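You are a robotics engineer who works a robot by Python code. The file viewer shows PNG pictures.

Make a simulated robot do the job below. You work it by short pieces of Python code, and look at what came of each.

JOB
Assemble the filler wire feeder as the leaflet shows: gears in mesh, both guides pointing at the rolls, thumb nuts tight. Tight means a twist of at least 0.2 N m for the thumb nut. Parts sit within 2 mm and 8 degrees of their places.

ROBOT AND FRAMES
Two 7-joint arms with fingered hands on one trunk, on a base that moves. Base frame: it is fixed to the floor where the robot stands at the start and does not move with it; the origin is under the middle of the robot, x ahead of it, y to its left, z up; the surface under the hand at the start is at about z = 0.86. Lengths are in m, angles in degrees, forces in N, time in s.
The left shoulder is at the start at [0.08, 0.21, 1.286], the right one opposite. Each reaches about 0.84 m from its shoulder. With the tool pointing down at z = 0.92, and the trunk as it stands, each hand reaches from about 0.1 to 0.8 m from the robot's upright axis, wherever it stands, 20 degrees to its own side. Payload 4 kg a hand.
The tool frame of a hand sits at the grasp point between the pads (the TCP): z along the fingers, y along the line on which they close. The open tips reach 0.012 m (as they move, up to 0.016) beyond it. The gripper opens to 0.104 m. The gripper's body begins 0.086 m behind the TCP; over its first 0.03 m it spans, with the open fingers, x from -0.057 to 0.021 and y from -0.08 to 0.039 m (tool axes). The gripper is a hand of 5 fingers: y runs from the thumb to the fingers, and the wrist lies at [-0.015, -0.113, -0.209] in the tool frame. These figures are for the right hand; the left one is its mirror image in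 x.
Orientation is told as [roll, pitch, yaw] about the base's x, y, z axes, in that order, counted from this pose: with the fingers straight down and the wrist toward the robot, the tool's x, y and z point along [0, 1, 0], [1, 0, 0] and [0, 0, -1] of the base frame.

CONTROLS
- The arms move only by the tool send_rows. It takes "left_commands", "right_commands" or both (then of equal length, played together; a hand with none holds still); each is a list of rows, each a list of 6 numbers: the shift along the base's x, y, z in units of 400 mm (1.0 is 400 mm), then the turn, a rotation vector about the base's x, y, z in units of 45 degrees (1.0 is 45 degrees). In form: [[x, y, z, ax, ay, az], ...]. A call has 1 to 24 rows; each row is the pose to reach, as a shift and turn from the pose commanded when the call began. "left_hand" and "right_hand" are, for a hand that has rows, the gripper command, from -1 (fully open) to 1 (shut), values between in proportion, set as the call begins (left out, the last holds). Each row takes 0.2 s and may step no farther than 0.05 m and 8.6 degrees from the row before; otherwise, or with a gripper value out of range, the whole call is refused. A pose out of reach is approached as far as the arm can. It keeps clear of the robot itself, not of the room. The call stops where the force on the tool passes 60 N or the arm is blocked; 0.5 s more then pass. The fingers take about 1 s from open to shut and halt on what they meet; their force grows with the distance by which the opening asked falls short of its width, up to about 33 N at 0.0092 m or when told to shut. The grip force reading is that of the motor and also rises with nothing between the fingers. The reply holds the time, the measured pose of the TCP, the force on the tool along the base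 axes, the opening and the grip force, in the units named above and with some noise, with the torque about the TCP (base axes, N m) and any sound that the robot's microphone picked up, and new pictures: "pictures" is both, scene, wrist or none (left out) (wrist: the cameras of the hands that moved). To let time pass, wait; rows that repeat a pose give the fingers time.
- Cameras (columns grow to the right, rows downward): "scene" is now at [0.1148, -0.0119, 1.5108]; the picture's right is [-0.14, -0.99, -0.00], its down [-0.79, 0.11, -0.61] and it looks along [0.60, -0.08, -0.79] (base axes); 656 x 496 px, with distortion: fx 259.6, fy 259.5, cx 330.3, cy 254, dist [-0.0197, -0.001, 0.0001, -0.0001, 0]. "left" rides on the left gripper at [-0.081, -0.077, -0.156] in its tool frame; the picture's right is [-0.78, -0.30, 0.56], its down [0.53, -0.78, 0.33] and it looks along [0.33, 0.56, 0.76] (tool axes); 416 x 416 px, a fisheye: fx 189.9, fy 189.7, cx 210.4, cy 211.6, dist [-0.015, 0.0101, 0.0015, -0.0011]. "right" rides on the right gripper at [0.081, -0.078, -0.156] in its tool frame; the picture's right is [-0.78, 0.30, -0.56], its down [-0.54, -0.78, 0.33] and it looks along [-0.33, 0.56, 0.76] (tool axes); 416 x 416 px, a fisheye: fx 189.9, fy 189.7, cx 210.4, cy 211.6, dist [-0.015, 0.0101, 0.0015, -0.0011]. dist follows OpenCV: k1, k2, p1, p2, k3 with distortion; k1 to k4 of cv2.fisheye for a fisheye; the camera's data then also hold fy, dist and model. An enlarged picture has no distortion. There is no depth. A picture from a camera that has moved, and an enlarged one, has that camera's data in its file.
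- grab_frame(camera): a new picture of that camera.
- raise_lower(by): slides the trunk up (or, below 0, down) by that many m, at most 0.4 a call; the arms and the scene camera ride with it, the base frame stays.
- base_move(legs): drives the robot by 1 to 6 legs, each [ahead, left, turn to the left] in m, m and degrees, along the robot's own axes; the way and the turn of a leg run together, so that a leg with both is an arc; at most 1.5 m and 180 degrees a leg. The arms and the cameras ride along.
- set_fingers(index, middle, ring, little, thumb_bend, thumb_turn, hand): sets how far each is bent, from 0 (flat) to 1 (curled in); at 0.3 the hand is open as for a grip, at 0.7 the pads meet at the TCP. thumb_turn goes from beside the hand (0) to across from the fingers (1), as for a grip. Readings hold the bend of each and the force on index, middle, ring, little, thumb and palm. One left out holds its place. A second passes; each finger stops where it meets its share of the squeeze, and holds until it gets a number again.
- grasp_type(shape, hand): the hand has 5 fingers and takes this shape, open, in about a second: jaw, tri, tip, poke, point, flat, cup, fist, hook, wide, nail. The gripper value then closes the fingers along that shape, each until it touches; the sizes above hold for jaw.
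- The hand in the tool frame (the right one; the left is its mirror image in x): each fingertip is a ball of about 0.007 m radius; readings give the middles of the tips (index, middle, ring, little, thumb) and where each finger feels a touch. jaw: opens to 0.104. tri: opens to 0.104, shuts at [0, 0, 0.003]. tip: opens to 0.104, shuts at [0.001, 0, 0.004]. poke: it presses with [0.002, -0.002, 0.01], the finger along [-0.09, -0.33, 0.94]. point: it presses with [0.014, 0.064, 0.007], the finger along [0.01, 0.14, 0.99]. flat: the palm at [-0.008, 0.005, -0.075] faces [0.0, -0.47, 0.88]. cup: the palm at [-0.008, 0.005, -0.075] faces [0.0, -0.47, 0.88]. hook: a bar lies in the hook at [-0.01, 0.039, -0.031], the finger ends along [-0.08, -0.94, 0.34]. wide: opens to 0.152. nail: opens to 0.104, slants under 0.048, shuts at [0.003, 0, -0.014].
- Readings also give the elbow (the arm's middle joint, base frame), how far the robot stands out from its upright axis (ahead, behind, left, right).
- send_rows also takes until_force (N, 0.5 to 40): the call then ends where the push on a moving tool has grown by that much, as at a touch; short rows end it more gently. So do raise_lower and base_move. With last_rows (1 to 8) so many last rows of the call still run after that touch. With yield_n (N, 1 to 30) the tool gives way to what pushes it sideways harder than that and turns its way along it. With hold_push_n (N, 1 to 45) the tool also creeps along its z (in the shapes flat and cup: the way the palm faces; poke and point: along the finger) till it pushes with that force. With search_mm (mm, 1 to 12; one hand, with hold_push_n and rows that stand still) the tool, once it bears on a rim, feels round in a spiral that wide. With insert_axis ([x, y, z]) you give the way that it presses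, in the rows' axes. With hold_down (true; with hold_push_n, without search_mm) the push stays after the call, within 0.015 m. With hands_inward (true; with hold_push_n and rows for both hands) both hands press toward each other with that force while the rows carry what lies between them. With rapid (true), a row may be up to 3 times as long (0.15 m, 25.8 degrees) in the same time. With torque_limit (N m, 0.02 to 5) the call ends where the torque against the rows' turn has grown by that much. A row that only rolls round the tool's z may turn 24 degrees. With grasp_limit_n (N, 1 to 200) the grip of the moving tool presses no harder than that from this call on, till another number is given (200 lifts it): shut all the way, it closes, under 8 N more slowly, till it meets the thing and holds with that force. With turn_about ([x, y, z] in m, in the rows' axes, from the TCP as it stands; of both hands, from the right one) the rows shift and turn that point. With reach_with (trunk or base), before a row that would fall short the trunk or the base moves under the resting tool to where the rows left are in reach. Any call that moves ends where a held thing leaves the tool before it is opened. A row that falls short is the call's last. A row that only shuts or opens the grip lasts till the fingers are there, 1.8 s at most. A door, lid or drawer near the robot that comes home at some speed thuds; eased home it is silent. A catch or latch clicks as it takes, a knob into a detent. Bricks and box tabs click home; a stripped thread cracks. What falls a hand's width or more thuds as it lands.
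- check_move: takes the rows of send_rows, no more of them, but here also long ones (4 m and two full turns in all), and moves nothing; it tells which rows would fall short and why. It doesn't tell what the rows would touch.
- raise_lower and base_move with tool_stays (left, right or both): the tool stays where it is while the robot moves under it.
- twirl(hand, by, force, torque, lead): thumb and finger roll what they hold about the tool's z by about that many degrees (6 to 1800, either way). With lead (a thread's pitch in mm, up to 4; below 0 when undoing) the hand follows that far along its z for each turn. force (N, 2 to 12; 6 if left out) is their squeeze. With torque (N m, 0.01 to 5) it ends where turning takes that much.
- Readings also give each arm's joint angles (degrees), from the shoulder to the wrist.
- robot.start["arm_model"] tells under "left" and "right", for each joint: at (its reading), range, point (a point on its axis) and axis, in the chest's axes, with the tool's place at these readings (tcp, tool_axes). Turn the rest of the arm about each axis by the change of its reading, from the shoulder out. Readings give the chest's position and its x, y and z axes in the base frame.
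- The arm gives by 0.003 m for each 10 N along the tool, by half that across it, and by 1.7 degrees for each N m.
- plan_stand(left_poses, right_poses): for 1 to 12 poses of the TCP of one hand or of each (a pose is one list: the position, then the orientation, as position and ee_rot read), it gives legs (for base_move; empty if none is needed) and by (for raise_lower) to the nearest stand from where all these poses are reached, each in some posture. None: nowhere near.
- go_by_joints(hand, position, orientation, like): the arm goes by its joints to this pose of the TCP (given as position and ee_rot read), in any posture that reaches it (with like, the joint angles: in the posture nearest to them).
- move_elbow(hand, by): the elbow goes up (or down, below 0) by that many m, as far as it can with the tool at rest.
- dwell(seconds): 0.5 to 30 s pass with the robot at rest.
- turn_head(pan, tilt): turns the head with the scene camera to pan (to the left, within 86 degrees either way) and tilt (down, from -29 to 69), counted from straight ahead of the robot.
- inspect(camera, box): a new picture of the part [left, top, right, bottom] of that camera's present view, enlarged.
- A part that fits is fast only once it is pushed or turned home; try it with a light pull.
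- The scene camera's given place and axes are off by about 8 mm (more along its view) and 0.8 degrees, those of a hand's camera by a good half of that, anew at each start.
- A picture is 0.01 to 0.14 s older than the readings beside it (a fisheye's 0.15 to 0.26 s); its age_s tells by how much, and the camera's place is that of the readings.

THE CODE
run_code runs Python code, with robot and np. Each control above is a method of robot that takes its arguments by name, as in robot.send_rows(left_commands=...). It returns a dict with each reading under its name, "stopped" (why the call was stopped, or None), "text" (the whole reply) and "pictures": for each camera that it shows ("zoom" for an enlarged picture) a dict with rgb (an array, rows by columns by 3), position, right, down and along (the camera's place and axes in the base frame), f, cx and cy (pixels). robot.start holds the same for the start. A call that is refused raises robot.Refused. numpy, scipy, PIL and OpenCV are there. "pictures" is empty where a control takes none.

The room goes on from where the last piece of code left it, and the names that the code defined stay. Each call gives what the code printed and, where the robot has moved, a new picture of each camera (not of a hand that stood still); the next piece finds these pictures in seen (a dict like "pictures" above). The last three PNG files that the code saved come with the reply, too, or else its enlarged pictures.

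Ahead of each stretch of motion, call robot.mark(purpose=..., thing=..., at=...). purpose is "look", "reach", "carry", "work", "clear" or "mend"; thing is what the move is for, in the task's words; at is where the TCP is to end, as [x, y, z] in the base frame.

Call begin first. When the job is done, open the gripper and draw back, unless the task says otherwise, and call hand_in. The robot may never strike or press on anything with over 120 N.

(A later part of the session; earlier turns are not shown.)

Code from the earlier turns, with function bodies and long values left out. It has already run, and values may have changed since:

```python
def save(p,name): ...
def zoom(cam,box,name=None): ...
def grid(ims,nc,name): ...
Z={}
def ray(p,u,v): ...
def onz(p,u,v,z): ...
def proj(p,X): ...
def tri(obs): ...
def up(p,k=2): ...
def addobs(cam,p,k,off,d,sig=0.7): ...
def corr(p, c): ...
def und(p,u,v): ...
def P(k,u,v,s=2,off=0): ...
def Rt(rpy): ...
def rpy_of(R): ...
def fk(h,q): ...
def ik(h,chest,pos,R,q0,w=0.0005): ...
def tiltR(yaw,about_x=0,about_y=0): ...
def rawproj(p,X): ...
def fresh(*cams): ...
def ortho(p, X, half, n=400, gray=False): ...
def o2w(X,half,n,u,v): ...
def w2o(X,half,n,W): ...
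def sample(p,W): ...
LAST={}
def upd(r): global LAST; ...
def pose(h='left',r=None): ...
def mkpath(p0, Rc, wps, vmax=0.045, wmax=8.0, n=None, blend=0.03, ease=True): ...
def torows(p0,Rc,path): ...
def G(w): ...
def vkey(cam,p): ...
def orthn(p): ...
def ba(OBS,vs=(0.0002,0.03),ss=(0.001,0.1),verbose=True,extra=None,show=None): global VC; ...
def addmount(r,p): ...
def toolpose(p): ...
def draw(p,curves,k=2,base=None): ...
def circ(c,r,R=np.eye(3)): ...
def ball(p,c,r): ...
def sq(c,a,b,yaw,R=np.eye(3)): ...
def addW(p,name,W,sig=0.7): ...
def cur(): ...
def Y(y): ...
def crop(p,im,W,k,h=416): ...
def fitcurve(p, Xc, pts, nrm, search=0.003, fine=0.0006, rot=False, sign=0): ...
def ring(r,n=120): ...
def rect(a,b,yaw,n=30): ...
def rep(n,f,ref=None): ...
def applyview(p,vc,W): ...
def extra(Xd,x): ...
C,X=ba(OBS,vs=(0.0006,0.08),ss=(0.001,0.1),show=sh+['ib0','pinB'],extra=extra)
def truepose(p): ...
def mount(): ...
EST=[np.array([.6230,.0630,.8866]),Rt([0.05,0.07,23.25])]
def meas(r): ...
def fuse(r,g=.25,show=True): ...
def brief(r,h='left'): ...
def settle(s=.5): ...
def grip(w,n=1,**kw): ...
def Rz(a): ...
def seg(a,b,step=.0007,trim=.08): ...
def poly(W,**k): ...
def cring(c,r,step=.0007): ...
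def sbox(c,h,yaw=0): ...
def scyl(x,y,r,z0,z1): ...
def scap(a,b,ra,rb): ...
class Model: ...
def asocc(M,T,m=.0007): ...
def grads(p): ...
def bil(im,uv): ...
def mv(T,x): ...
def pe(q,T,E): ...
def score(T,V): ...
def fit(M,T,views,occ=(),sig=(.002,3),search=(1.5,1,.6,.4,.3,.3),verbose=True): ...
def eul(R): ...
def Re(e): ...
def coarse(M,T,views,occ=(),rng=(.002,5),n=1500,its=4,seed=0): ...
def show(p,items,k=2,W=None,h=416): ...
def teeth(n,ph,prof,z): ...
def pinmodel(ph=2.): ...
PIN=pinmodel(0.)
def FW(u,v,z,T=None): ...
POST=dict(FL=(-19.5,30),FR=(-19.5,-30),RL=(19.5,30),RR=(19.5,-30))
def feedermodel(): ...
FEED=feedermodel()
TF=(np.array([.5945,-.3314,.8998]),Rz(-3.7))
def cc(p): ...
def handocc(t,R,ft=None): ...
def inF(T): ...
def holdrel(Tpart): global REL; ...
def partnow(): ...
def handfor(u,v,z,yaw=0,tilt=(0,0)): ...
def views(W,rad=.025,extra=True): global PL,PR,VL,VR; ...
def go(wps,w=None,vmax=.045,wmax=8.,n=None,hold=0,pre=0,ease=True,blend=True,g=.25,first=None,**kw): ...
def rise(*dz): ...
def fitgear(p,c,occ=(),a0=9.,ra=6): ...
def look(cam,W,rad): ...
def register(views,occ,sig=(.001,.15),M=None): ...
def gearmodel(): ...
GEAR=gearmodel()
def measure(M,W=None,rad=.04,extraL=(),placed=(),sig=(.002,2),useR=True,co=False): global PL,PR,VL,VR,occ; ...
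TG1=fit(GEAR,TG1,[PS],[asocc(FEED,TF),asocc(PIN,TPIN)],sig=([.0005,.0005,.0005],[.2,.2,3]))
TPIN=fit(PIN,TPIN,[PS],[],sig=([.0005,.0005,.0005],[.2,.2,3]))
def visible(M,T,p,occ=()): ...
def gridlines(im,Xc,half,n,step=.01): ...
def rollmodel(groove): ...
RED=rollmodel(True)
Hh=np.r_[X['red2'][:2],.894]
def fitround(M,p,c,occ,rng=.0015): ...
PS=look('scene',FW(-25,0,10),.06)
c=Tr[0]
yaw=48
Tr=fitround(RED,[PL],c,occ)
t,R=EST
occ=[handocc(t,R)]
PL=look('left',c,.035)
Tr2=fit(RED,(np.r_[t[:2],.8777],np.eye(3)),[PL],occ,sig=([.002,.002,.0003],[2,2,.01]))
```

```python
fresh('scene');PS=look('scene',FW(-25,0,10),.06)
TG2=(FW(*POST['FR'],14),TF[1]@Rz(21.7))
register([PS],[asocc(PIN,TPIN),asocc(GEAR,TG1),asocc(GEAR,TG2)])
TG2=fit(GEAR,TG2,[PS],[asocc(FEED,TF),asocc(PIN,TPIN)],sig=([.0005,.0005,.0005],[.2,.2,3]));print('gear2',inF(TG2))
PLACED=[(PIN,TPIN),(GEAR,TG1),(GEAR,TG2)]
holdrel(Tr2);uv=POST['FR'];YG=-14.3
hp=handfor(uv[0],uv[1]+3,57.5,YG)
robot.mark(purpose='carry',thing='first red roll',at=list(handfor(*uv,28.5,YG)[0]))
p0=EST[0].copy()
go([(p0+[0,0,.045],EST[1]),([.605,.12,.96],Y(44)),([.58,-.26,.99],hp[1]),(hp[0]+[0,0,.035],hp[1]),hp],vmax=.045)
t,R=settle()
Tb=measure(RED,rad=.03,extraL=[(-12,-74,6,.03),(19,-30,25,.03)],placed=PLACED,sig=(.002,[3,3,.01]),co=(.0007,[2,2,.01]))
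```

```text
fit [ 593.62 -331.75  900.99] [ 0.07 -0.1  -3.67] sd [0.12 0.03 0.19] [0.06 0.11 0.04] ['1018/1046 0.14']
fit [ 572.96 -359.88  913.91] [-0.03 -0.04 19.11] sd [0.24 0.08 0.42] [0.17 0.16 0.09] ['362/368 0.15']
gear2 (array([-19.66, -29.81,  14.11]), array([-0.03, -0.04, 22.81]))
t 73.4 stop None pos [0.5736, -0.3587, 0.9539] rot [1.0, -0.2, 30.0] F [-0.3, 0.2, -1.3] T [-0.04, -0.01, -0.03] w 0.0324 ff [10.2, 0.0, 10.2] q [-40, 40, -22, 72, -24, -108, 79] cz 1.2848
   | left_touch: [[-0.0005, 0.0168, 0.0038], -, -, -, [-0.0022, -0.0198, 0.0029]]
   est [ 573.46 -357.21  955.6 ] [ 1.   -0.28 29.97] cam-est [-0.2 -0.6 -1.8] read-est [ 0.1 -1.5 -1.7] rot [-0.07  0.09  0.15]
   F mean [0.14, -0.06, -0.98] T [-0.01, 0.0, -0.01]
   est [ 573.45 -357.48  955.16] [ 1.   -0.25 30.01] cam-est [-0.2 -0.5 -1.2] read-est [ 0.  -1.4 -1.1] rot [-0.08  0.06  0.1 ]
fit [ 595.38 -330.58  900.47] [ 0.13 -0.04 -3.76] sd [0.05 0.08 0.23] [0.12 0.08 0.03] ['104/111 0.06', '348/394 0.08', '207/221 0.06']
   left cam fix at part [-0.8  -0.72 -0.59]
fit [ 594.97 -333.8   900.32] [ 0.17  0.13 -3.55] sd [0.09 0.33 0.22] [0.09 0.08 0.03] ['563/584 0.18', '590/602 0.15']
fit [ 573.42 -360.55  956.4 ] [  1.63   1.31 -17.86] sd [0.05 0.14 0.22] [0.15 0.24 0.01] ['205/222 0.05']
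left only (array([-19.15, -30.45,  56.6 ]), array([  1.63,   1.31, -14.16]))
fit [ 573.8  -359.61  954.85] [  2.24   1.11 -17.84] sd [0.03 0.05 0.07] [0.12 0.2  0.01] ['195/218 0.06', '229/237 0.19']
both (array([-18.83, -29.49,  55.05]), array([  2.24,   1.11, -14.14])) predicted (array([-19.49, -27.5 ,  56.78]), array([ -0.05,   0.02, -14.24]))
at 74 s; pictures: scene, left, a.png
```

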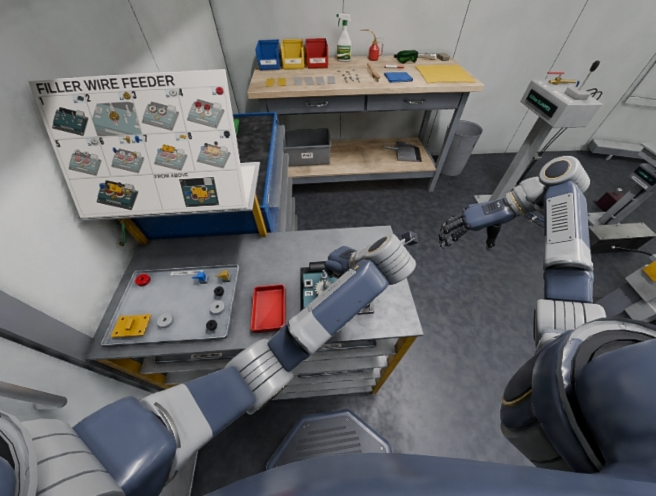

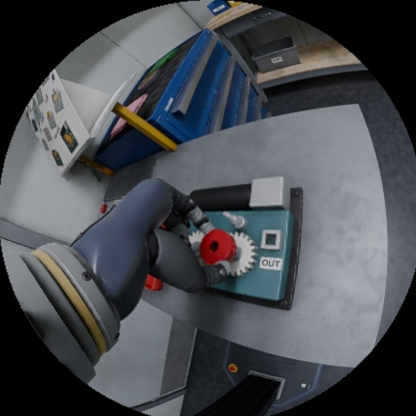

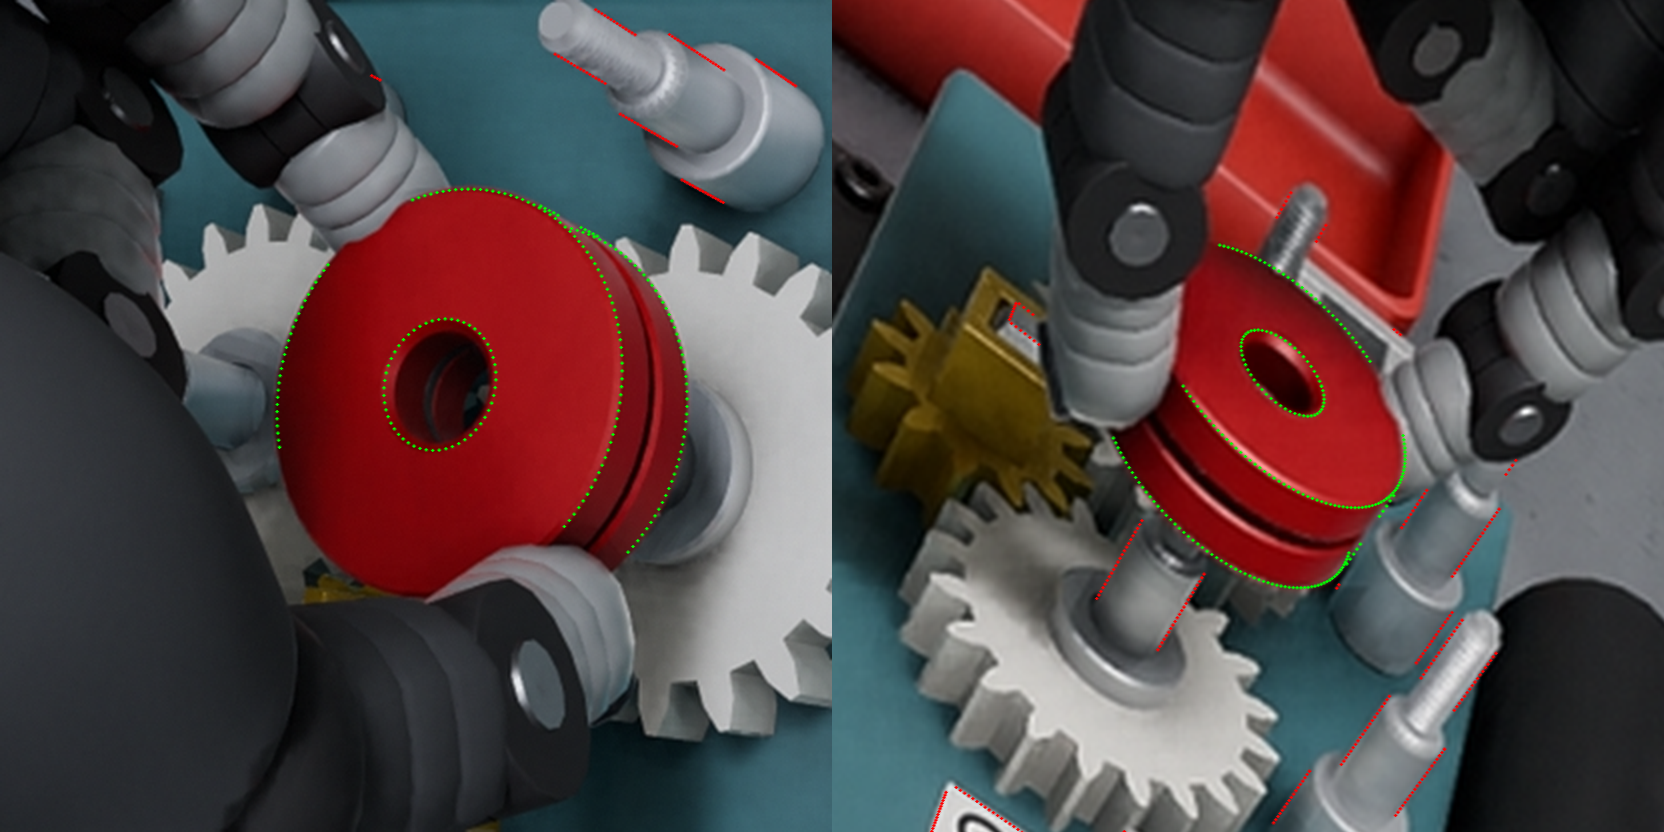

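```python
def rollmodel(groove):
    E=[cring([0,0,0],.00615),cring([0,0,-.0004],.0189),cring([0,0,-.0136],.0189)]
    return Model(E,[scyl(0,0,.0187,-.0138,-.0003)],[(0,0,.01905,-.005,-.001),(0,0,.01905,-.013,-.009)] if groove else [(0,0,.01905,-.013,-.001)])
RED=rollmodel(True);GREY=rollmodel(False)
holdrel(Tb)
go([handfor(*uv,52.5,YG),handfor(*uv,28.3,YG)],vmax=.0035,wmax=1.5,until_force=4)
t,R=settle();print(inF(partnow()))
Tb=measure(RED,rad=.03,extraL=[(-12,-74,6,.03),(19,-30,25,.03)],placed=PLACED,sig=(.002,[3,3,.01]),co=(.001,[3,3,.01]))
```

```text
t 76.3 stop None pos [0.5737, -0.3577, 0.9297] rot [-1.3, 0.6, 29.6] F [0.2, -1.2, 0.3] T [-0.01, -0.02, 0.03] w 0.0325 ff [10.5, 0.0, 11.1] q [-39, 36, -22, 73, -24, -103, 81] cz 1.2847
   | left_touch: [[-0.0005, 0.017, 0.0045], -, -, -, [-0.0022, -0.0189, 0.0027]]
   est [ 572.74 -358.18  928.05] [-1.34  0.69 29.89] cam-est [ 0.1 -0.5  1.6] read-est [1.  0.5 1.7] rot [ 0.05 -0.1  -0.26]
   F mean [0.73, -1.71, -0.72] T [0.0, 0.01, 0.0]
   est [ 572.87 -358.18  928.45] [-1.34  0.66 29.83] cam-est [-0.2 -0.4  1.2] read-est [0.6 0.6 1.2] rot [ 0.04 -0.08 -0.2 ]
(array([-19.37, -29.99,  28.71]), array([  0.02,  -0.02, -14.37]))
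fit [ 595.16 -331.61  899.36] [ 0.23  0.01 -3.53] sd [0.05 0.06 0.19] [0.11 0.08 0.03] ['48/51 0.04', '328/362 0.08', '173/182 0.05']
   left cam fix at part [-0.75  0.39  0.55]
fit [ 595.03 -333.39  899.82] [ 0.15  0.23 -3.53] sd [0.08 0.32 0.2 ] [0.04 0.07 0.02] ['741/805 0.18', '740/805 0.15']
fit [ 572.97 -359.62  930.63] [ -0.89   0.33 -18.24] sd [0.05 0.12 0.23] [0.15 0.24 0.01] ['196/221 0.05']
left only (array([-19.67, -29.55,  30.83]), array([ -0.89,   0.33, -14.54]))
fit [ 572.99 -359.55  930.51] [ -0.56   0.39 -18.24] sd [0.03 0.05 0.06] [0.11 0.19 0.01] ['195/221 0.05', '234/243 0.15']
both (array([-19.65, -29.48,  30.71]), array([ -0.56,   0.39, -14.54])) predicted (array([-19.37, -29.99,  28.71]), array([  0.02,  -0.02, -14.37]))
at 77 s; pictures: scene, left, a.png
```

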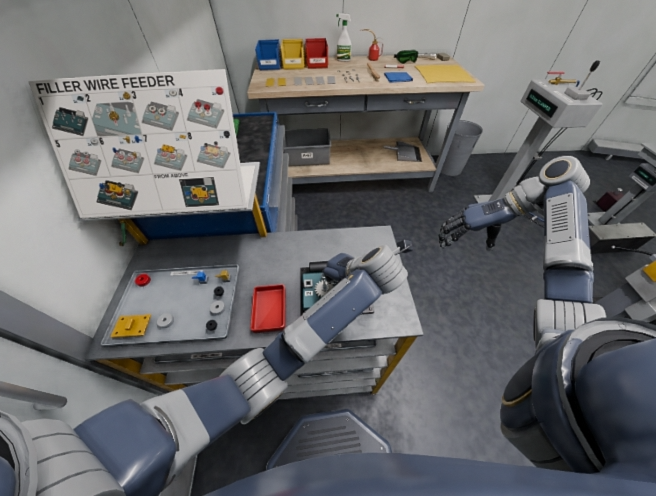

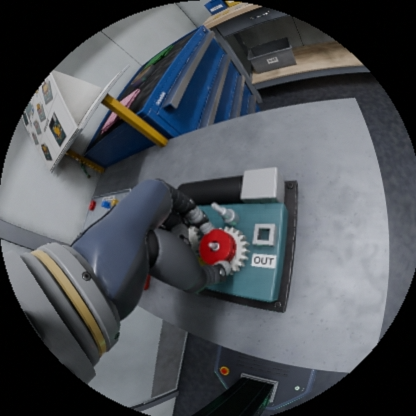

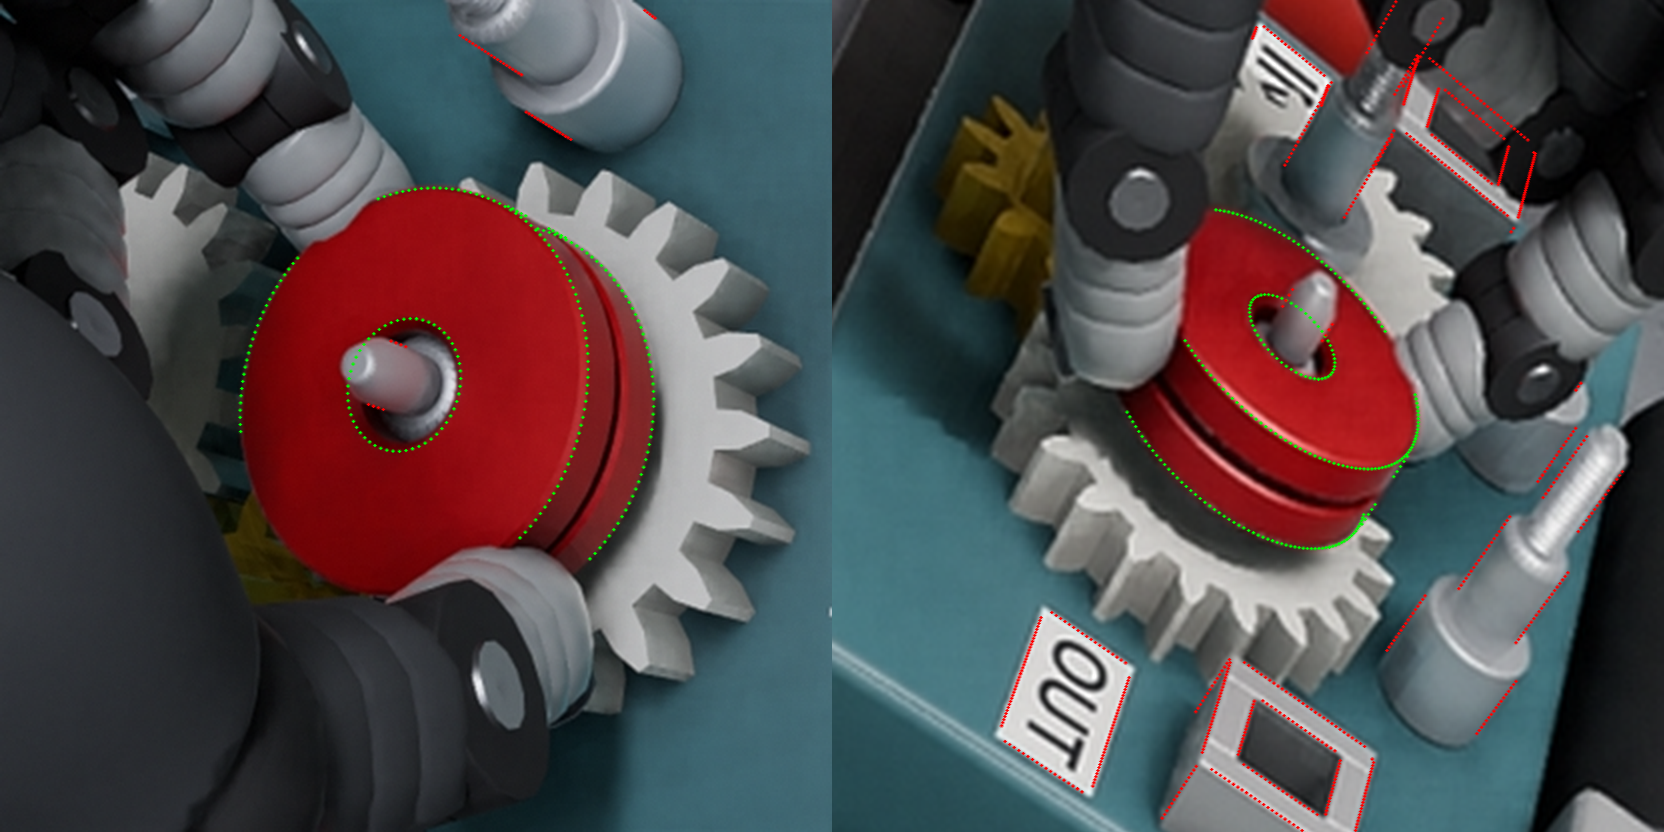

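```python
robot.mark(purpose='clear',thing='first red roll',at=list(EST[0]+[0,0,.04]))
go([(EST[0]+[0,0,.04],EST[1])],w=.046,pre=1,first=rise(.002,.01),vmax=.025,ease=False)
yaw=33;Hh=np.r_[X['red1'][:2]-[0,.0035],.894]
robot.mark(purpose='reach',thing='second red roll',at=list(X['red1']-[0,0,.001]))
go([([.58,-.28,.98],Y(31)),([.645,.13,.935],Y(yaw)),(Hh+[-.004,-.006,.024],Y(yaw)),(Hh,Y(yaw))],vmax=.048)
t,R=settle();occ=[handocc(t,R)]
PL=look('left',X['red1'],.04);Tr=fitround(RED,[PL],np.r_[X['red1'][:2],.8777],occ,rng=.002)
fresh('scene');PS=look('scene',t+[0,0,.06],.1)
grid([show(PL,[(RED,Tr,occ,(0,255,0))]),PS['rgb']],2,'a.png')
```

```text
t 79.1 stop None pos [0.574, -0.3579, 0.9702] rot [-1.4, 0.6, 29.6] F [0.8, -0.2, 0.6] T [0.0, -0.01, -0.04] w 0.0453 ff [0.1, 0.0, 0.1] q [-39, 40, -21, 76, -24, -108, 78] cz 1.2847
   est [ 572.87 -358.18  968.45] [-1.34  0.66 29.83] cam-est [0.6 0.8 2.5] read-est [1.1 0.3 1.7] rot [ 0.04 -0.15 -0.19]
t 82.5 stop None pos [0.7069, 0.2312, 0.8947] rot [0.1, -0.2, 32.8] F [-0.2, -0.4, 0.6] T [0.01, -0.02, 0.0] w 0.0452 ff [0.0, 0.0, 0.1] q [28, 38, 3, 61, -3, -62, 2] cz 1.2862
   est [704.49 230.31 894.  ] [ 0.  0. 33.] cam-est [ 0.5  0.4 -1.3] read-est [2.4 0.9 0.7] rot [ 0.1  -0.11 -0.15]
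   F mean [0.19, 0.02, -0.1] T [-0.03, 0.02, 0.0]
   est [704.85 230.47 893.92] [ 0.01 -0.04 32.96] cam-est [ 1.4 -0.8 -0.8] read-est [2.3 0.2 0.7] rot [ 0.17 -0.11 -0.2 ]
fit [703.39 234.02 877.73] [ 0.08 -0.04 -0.  ] sd [0.02 0.03 0.05] [0.08 0.09 0.01] ['253/263 0.06']
in tool [ 4.08  0.33 16.18]
at 83 s; pictures: scene, left, a.png
```

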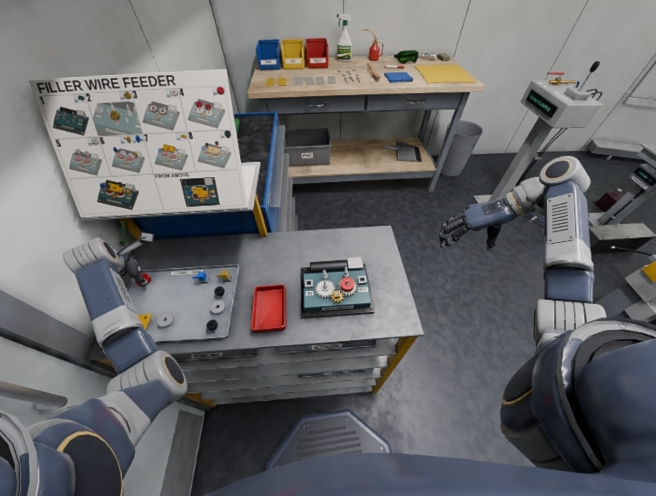

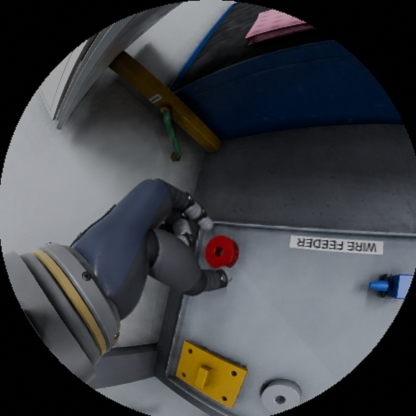

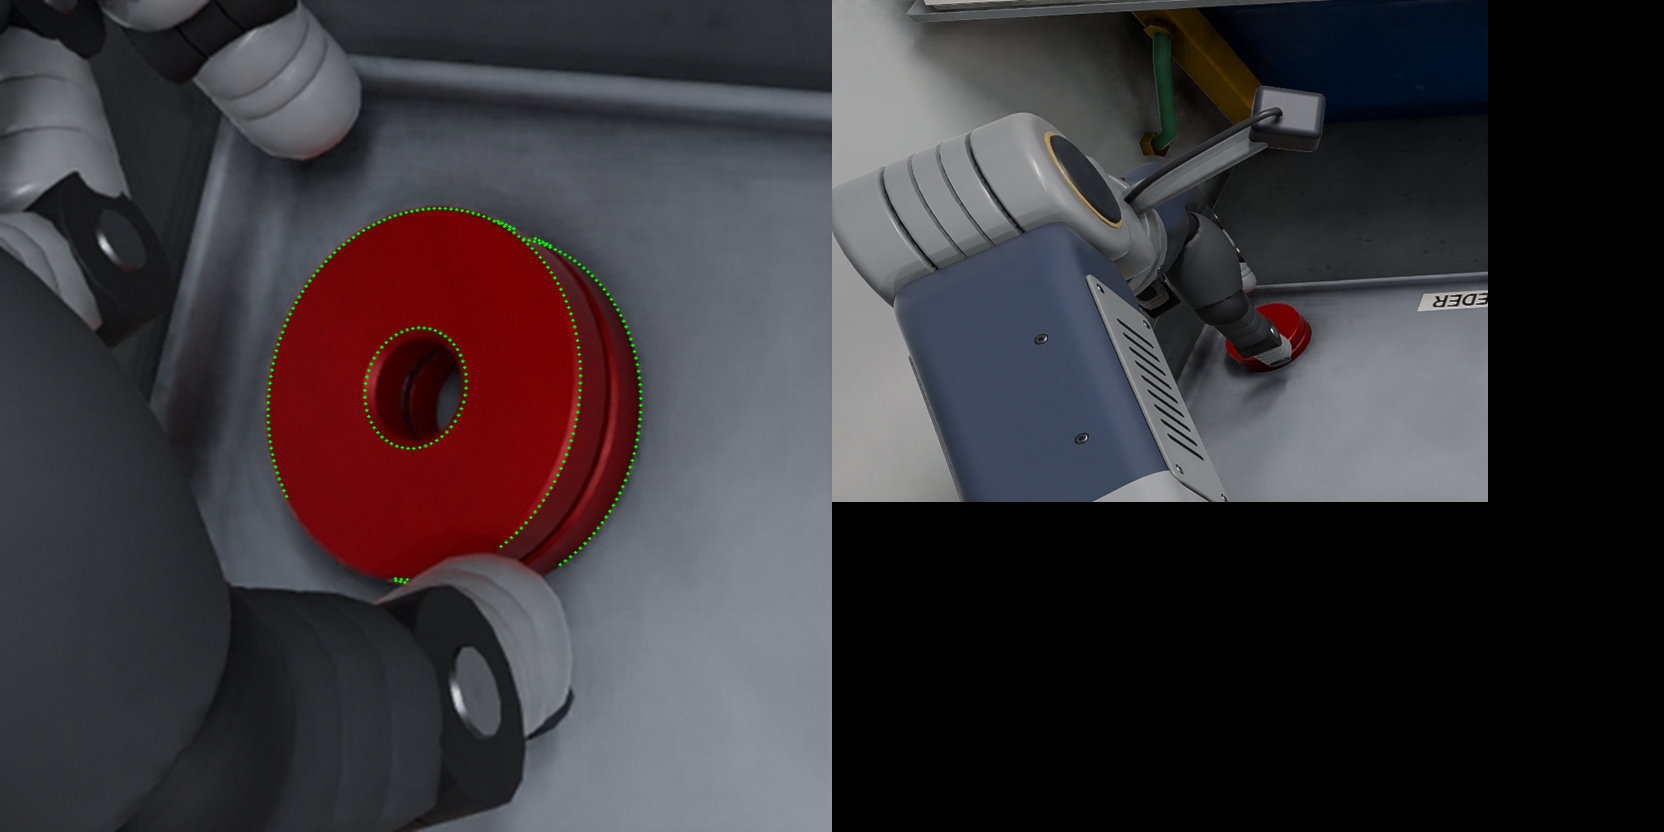

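```python
c=Tr[0]
go([(np.r_[c[:2],.890],Y(yaw)),(np.r_[c[:2],.8764],Y(yaw))],vmax=.004,until_force=2.5)
t,R=settle();occ=[handocc(t,R)]
PL=look('left',c,.035);Tr=fitround(RED,[PL],c,occ)
Tz=fit(RED,Tr,[PL],occ,sig=(.002,[.1,.1,.01]))
save(show(PL,[(RED,Tr,occ,(0,255,0))],1),'a.png')
```

```text
t 84.7 stop None pos [0.703, 0.2343, 0.8754] rot [0.1, -0.3, 32.8] F [0.5, -0.1, 0.8] T [0.0, 0.0, 0.0] w 0.0456 ff [0.2, 0.1, 0.0] q [29, 37, 3, 59, -3, -59, 2] cz 1.2862
   est [703.39 234.02 876.4 ] [ 0.  0. 33.] cam-est [-0.7 -0.1  0.3] read-est [-0.4  0.3 -1. ] rot [ 0.19 -0.19 -0.19]
   F mean [-0.24, -0.11, 0.05] T [0.04, -0.01, 0.04]
   est [703.26 234.04 876.31] [ 0.01 -0.06 32.95] cam-est [-0.4 -0.3  0.5] read-est [-0.2  0.1 -0.9] rot [ 0.14 -0.13 -0.15]
fit [705.18 233.12 877.73] [0.04 0.01 0.  ] sd [0.02 0.03 0.05] [0.08 0.08 0.01] ['303/315 0.06']
in tool [-1.82  1.19 -1.47]
fit [705.17 233.09 877.79] [0.06 0.03 0.  ] sd [0.03 0.08 0.13] [0.08 0.08 0.01] ['303/315 0.06']
at 85 s; pictures: scene, left, a.png
```

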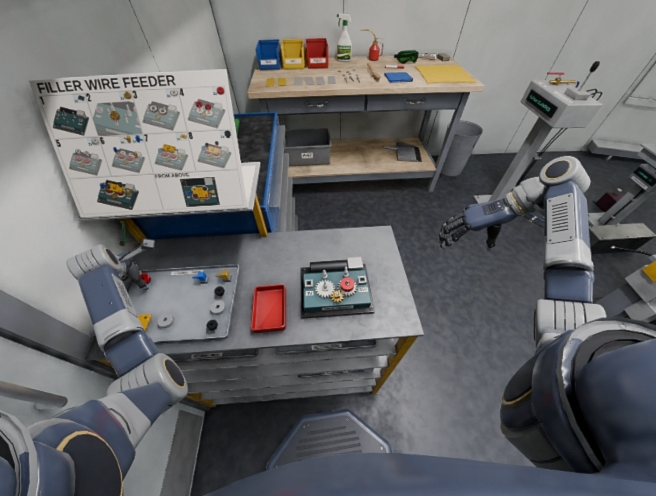

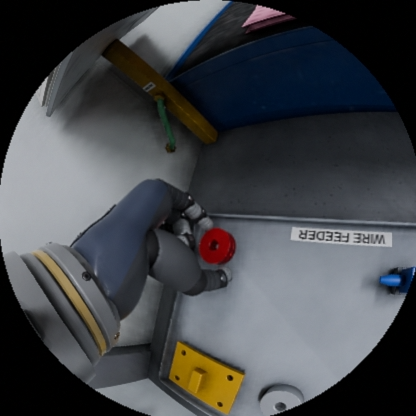

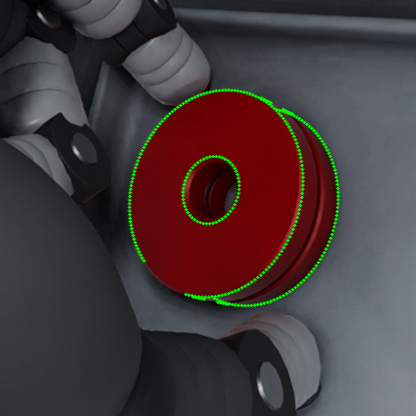

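```python
go([(np.r_[Tr[0][:2]+[-.0004,-.0003],.8764],Y(yaw))],n=1)
r=grip(0,grasp_limit_n=12)
t,R=EST;occ=[handocc(t,R)];PL=look('left',c,.035)
Tr2=fit(RED,(np.r_[t[:2],.8777],np.eye(3)),[PL],occ,sig=([.002,.002,.0003],[2,2,.01]));it=R.T@(Tr2[0]-t)*1e3;print('in tool',it)
assert abs(it[0])<1.8 and LAST['left_grip_width']>.028
TR2=(FW(*POST['FR'],28),np.eye(3));PLACED=[(PIN,TPIN),(GEAR,TG1),(GEAR,TG2),(RED,TR2)]
holdrel(Tr2);uv=POST['FL'];YG=-42-33+3.7
hp=handfor(*uv,64.5,YG);print(rpy_of(hp[1]))
robot.mark(purpose='carry',thing='second red roll',at=list(handfor(*uv,28.5,YG)[0]))
p0=EST[0].copy()
go([(p0+[-.002,-.002,.032],EST[1]),([.635,.13,.94],Y(22)),([.58,-.24,.995],Y(-36)),(hp[0]+[0,0,.03],hp[1]),hp],vmax=.045)
t,R=settle()
EXL=[(-12,-74,6,.03),(-20,74,5,.03),(0,-30,30,.035)]
Tb=measure(RED,rad=.03,extraL=EXL,placed=PLACED,sig=(.002,[3,3,.01]),co=(.001,[2,2,.01]))
```

```text
t 85.8 stop None pos [0.7039, 0.2341, 0.8752] rot [0.2, -0.2, 33.4] F [-1.1, -0.2, 1.1] T [0.03, -0.03, 0.0] w 0.0455 ff [0.9, 0.0, 0.0] q [29, 37, 3, 59, -3, -59, 2] cz 1.2862
   | left_touch: [[-0.0023, 0.0313, 0.0123], -, -, -, -]
   est [704.78 232.82 876.4 ] [ 0.  0. 33.] cam-est [-0.6  2.  -0.2] read-est [-0.9  1.3 -1.2] rot [ 0.23 -0.09  0.45]
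t 86.5 stop None pos [0.704, 0.2338, 0.8757] rot [0.1, -0.2, 33.3] F [0.8, 1.0, 2.0] T [0.0, -0.06, 0.0] w 0.0332 ff [2.3, 0.1, 1.0] q [29, 37, 3, 59, -3, -59, 2] cz 1.2862
   | left_mean force: [0.16, 0.38, 1.29]
   | left_touch: [[-0.0008, 0.026, 0.0104], -, -, -, [0.0019, -0.019, 0.0027]]
   est [704.6  233.23 876.22] [ 0.04 -0.05 33.11] cam-est [-0.3  1.3  0.4] read-est [-0.6  0.6 -0.5] rot [ 0.13 -0.12  0.27]
   tips [-0.0006, 0.0251, 0.0041] [0.0005, -0.0264, 0.0026]
fit [704.98 233.7  877.57] [-0.02 -0.    0.  ] sd [0.04 0.1  0.17] [0.14 0.2  0.01] ['236/250 0.04']
in tool [ 0.18691642  0.57785918 -1.34297047]
[  0.05660144  -0.05972377 -41.88712241]
t 90.2 stop None pos [0.5746, -0.2996, 0.964] rot [0.2, 0.3, -41.6] F [-0.8, -0.4, -0.7] T [-0.01, 0.0, 0.02] w 0.0307 ff [11.0, 0.0, 10.9] q [-10, 24, -23, 99, 13, -84, -4] cz 1.287
   | left_touch: [[0.0002, 0.0172, 0.0044], -, -, -, [0.0005, -0.0192, 0.0029]]
   est [ 576.42 -299.96  962.96] [  0.06  -0.06 -41.89] cam-est [-1.  -0.3 -0.2] read-est [-1.8  0.4  1. ] rot [0.31 0.15 0.26]
   F mean [-0.13, 0.13, -1.24] T [0.01, 0.0, 0.0]
   est [ 576.07 -299.95  963.06] [  0.09   0.02 -41.82] cam-est [-0.7 -0.2 -0.3] read-est [-1.5  0.5  0.9] rot [0.22 0.12 0.21]
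fit [ 595.28 -332.39  900.28] [-0.03  0.08 -3.84] sd [0.04 0.02 0.06] [0.04 0.08 0.03] ['18/27 0.05', '384/394 0.09', '64/92 0.07', '386/416 0.07']
   left cam fix at part [-0.95  0.91 -0.5 ]
fit [ 594.87 -333.76  900.16] [ 0.11  0.15 -3.57] sd [0.08 0.32 0.2 ] [0.04 0.06 0.02] ['509/535 0.20', '894/916 0.15']
fit [ 575.38 -299.38  963.53] [ -0.86   2.95 -74.78] sd [0.14 0.03 0.21] [0.26 0.17 0.01] ['211/223 0.06']
left only (array([-21.15,  30.72,  63.73]), array([ -0.86,   2.95, -71.08]))
fit [ 575.23 -299.32  963.37] [  1.46   1.82 -74.68] sd [0.03 0.02 0.04] [0.15 0.14 0.01] ['207/226 0.05', '246/260 0.18']
both (array([-21.3 ,  30.77,  63.57]), array([  1.46,   1.82, -70.98])) predicted (array([-20.13,  30.  ,  64.68]), array([ -0.03,   0.14, -71.18]))
at 91 s; pictures: scene, left, a.png
```

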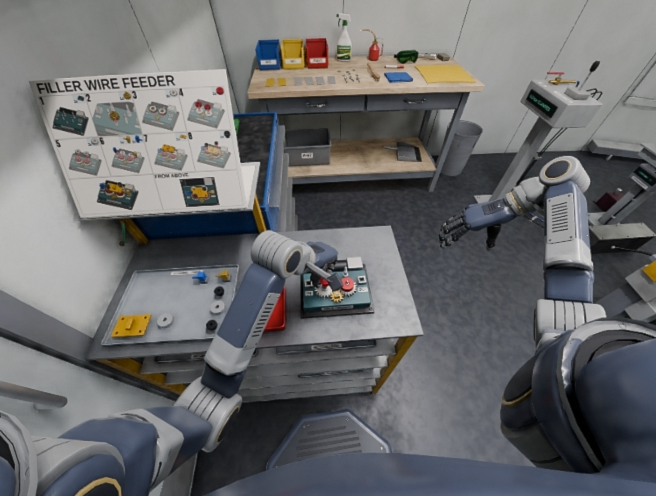

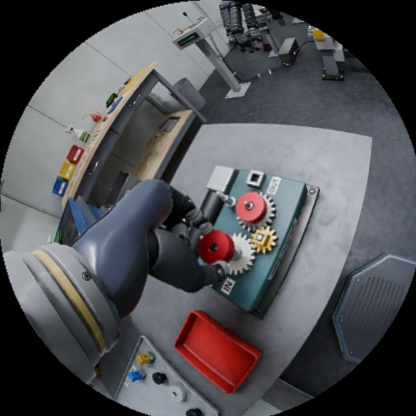

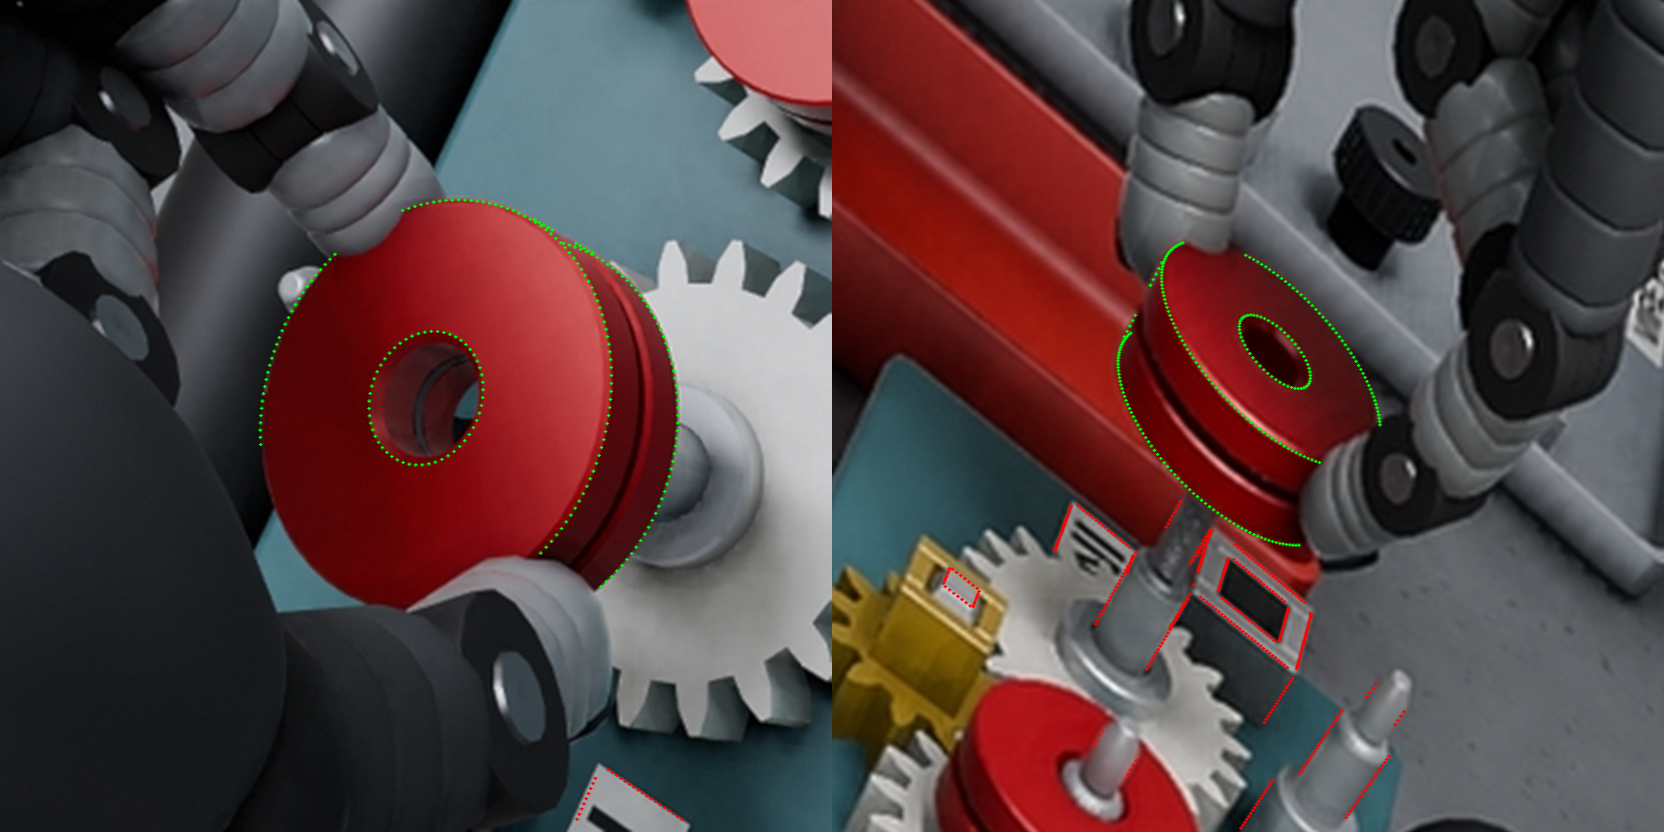

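```python
holdrel(Tb);YG=inF(Tb)[1][2];u,v=uv[0]-.7,uv[1]+.35
go([handfor(u,v,61,YG),handfor(u,v,28.3,YG)],vmax=.0035,wmax=1.5,until_force=4)
t,R=settle();print(inF(partnow()))
Tb=measure(RED,rad=.03,extraL=EXL,placed=PLACED,sig=(.002,[3,3,.01]),co=(.001,[3,3,.01]))
```

```text
t 93.6 stop None pos [0.5766, -0.2995, 0.9277] rot [-2.2, -0.6, -41.6] F [-1.2, 0.2, -0.7] T [0.02, 0.0, 0.03] w 0.0302 ff [11.4, 0.0, 11.5] q [-9, 20, -22, 96, 15, -76, -7] cz 1.287
   | left_touch: [[0.0003, 0.0187, 0.0046], -, -, -, [0.0003, -0.0185, 0.0032]]
   est [ 576.87 -300.42  927.88] [ -2.1   -0.66 -41.73] cam-est [0.9 0.8 0.6] read-est [-0.3  0.9 -0.2] rot [-0.04  0.07  0.14]
   F mean [-0.54, -0.14, 0.46] T [0.02, 0.03, 0.0]
   est [ 576.94 -300.2   927.93] [ -2.12  -0.65 -41.7 ] cam-est [0.7 0.6 0.5] read-est [-0.3  0.7 -0.3] rot [-0.02  0.07  0.11]
(array([-20.1 ,  30.74,  28.36]), array([ -0.04,  -0.01, -70.92]))
fit [ 594.58 -332.13  900.57] [ 0.08  0.07 -3.77] sd [0.05 0.02 0.06] [0.03 0.07 0.02] ['50/55 0.06', '345/370 0.06', '23/23 0.04', '351/360 0.05']
   left cam fix at part [-0.15  0.75 -0.84]
fit [ 594.9  -334.03  900.19] [ 0.13  0.17 -3.51] sd [0.08 0.31 0.19] [0.04 0.07 0.03] ['558/572 0.18', '611/624 0.15']
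fit [ 576.98 -300.04  928.39] [ -1.61   1.75 -74.55] sd [0.16 0.03 0.26] [0.28 0.2  0.01] ['198/219 0.08']
left only (array([-19.51,  30.16,  28.59]), array([ -1.61,   1.75, -70.85]))
fit [ 577.11 -299.99  927.86] [  0.24   0.6  -74.52] sd [0.04 0.02 0.05] [0.16 0.16 0.01] ['212/220 0.06', '227/241 0.22']
both (array([-19.38,  30.22,  28.06]), array([  0.24,   0.6 , -70.82])) predicted (array([-20.1 ,  30.74,  28.36]), array([ -0.04,  -0.01, -70.92]))
at 94 s; pictures: scene, left, a.png
```

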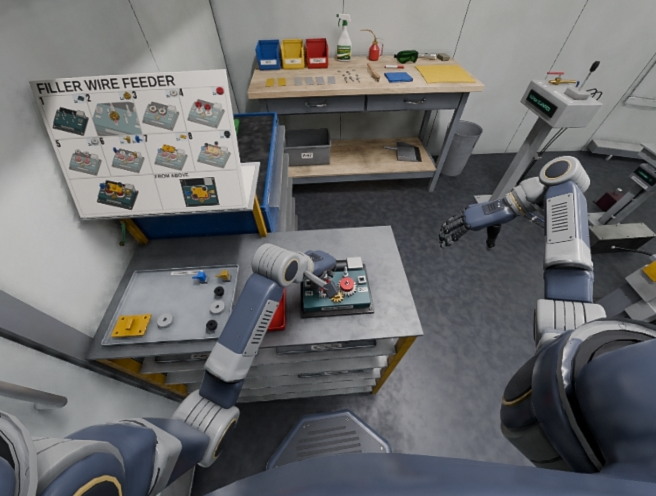

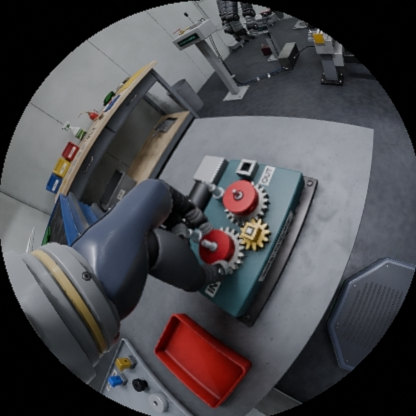

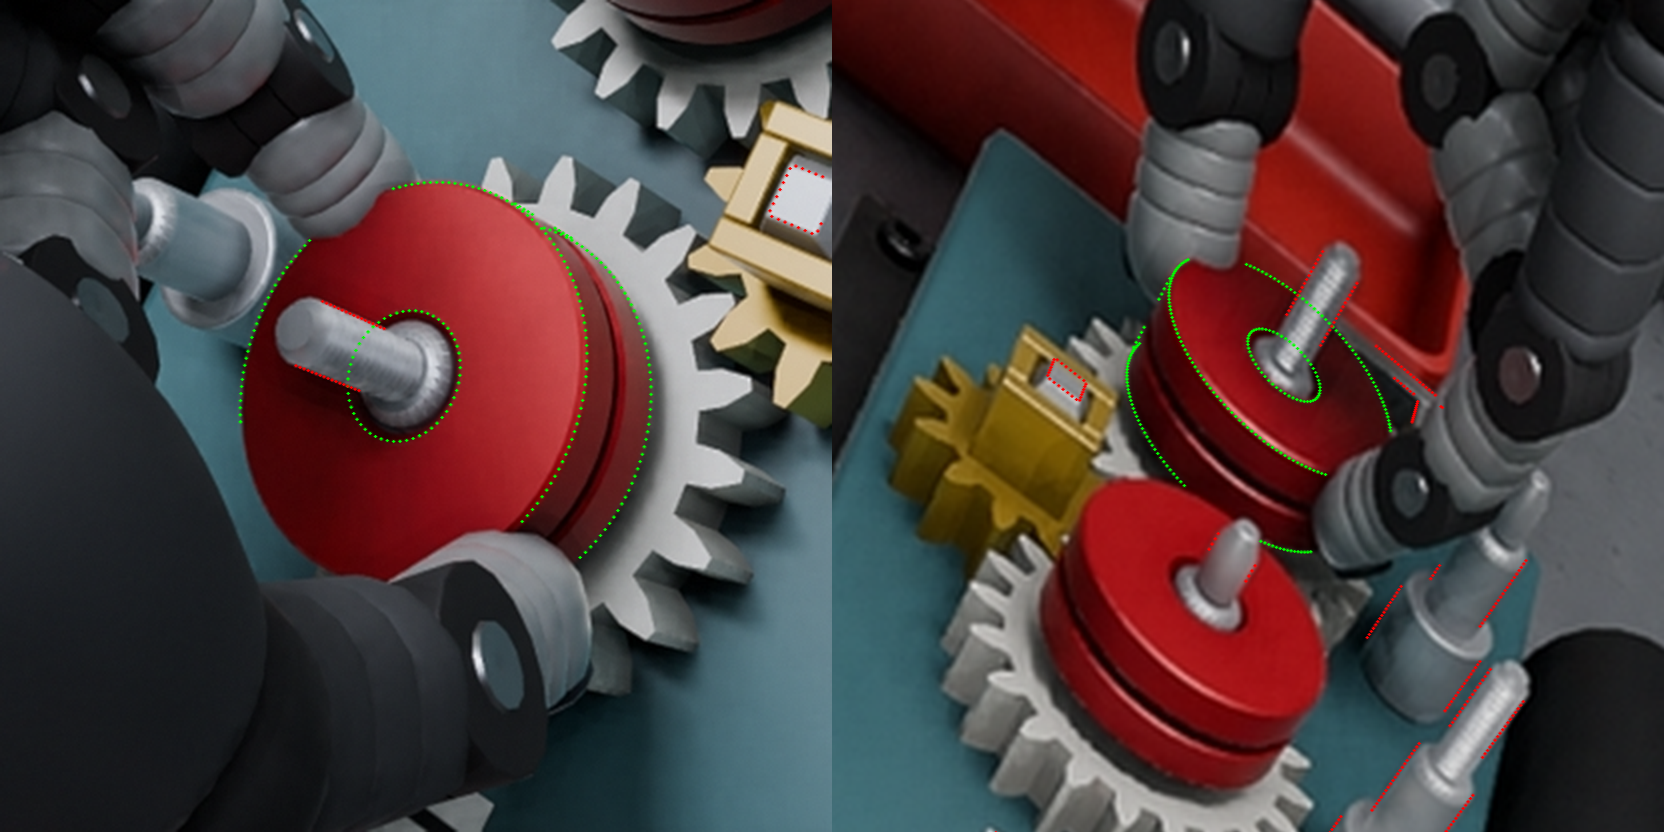

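```python
print('gearbox corner',(tri([(cc(Z['b']),542,97),(cc(Z['r2']),408,165)])[0]-TF[0])@TF[1]*1e3,(tri([(cc(Z['b']),423,104),(cc(Z['r2']),352,129)])[0]-TF[0])@TF[1]*1e3)
TR1=(FW(*POST['FL'],28),np.eye(3));PLACED=[(PIN,TPIN),(GEAR,TG1),(GEAR,TG2),(RED,TR2),(RED,TR1)]
robot.mark(purpose='clear',thing='second red roll',at=list(EST[0]+[0,0,.04]))
go([(EST[0]+[0,0,.04],EST[1])],w=.047,pre=1,first=rise(.002,.01),vmax=.025,ease=False)
yaw=-40;Hh=np.r_[X['grey2'][:2],.897]
robot.mark(purpose='reach',thing='first grey roll',at=list(X['grey2']-[0,0,.001]))
go([([.578,-.24,.975],Y(yaw)),([.58,-.03,.945],Y(yaw)),(Hh+[0,0,.026],Y(yaw)),(Hh,Y(yaw))],vmax=.045)
t,R=settle();occ=[handocc(t,R)]
PL=look('left',X['grey2'],.035);Tr=fitround(GREY,[PL],np.r_[X['grey2'][:2],.8777],occ,rng=.002)
Tz=fit(GREY,Tr,[PL],occ,sig=(.002,[.1,.1,.01]))
save(show(PL,[(GREY,Tr,occ,(0,255,0))],1),'a.png');print(X['grey2'])
```

```text
gearbox corner [ 41.86944887 -84.14560806   9.26510485] [ 41.90088233 -45.65725479   9.16394159]
t 96.4 stop None pos [0.5768, -0.3002, 0.9678] rot [-2.2, -0.6, -41.6] F [-0.4, -0.3, -1.1] T [-0.05, 0.0, -0.02] w 0.0457 ff [0.0, 0.0, 0.0] q [-10, 24, -22, 99, 16, -84, -4] cz 1.287
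   est [ 576.99 -300.04  967.95] [ -2.14  -0.64 -41.67] cam-est [ 0.8 -0.  -0.5] read-est [-0.2 -0.2 -0.1] rot [-0.04  0.03  0.15]
t 98.6 stop None pos [0.5803, -0.0015, 0.8969] rot [-0.1, 0.1, -40.3] F [-0.3, -0.4, 0.1] T [0.02, 0.01, -0.02] w 0.046 ff [0.0, 0.0, 0.1] q [26, 14, -2, 95, 33, -90, -58] cz 1.287
   est [580.55  -2.23 897.  ] [  0.   0. -40.] cam-est [-1.2  0.7  0.8] read-est [-0.2  0.7 -0.1] rot [-0.04  0.16 -0.28]
   F mean [0.27, 0.26, -0.23] T [0.01, 0.01, 0.0]
   est [580.37  -2.05 897.08] [ -0.03   0.02 -40.07] cam-est [ 0.6  0.7 -0.1] read-est [-0.3  0.2 -0.4] rot [ 0.05  0.05 -0.22]
fit [581.43  -3.33 877.75] [ 0.01 -0.18 -0.  ] sd [0.04 0.02 0.05] [0.09 0.09 0.01] ['292/338 0.11']
in tool [-0.39  1.69 19.27]
fit [580.67  -3.46 879.  ] [ 0.02 -0.22 -0.  ] sd [0.09 0.02 0.14] [0.09 0.08 0.01] ['280/334 0.06']
[ 0.58054682 -0.00223252  0.87763762]
at 99 s; pictures: scene, left, a.png
```

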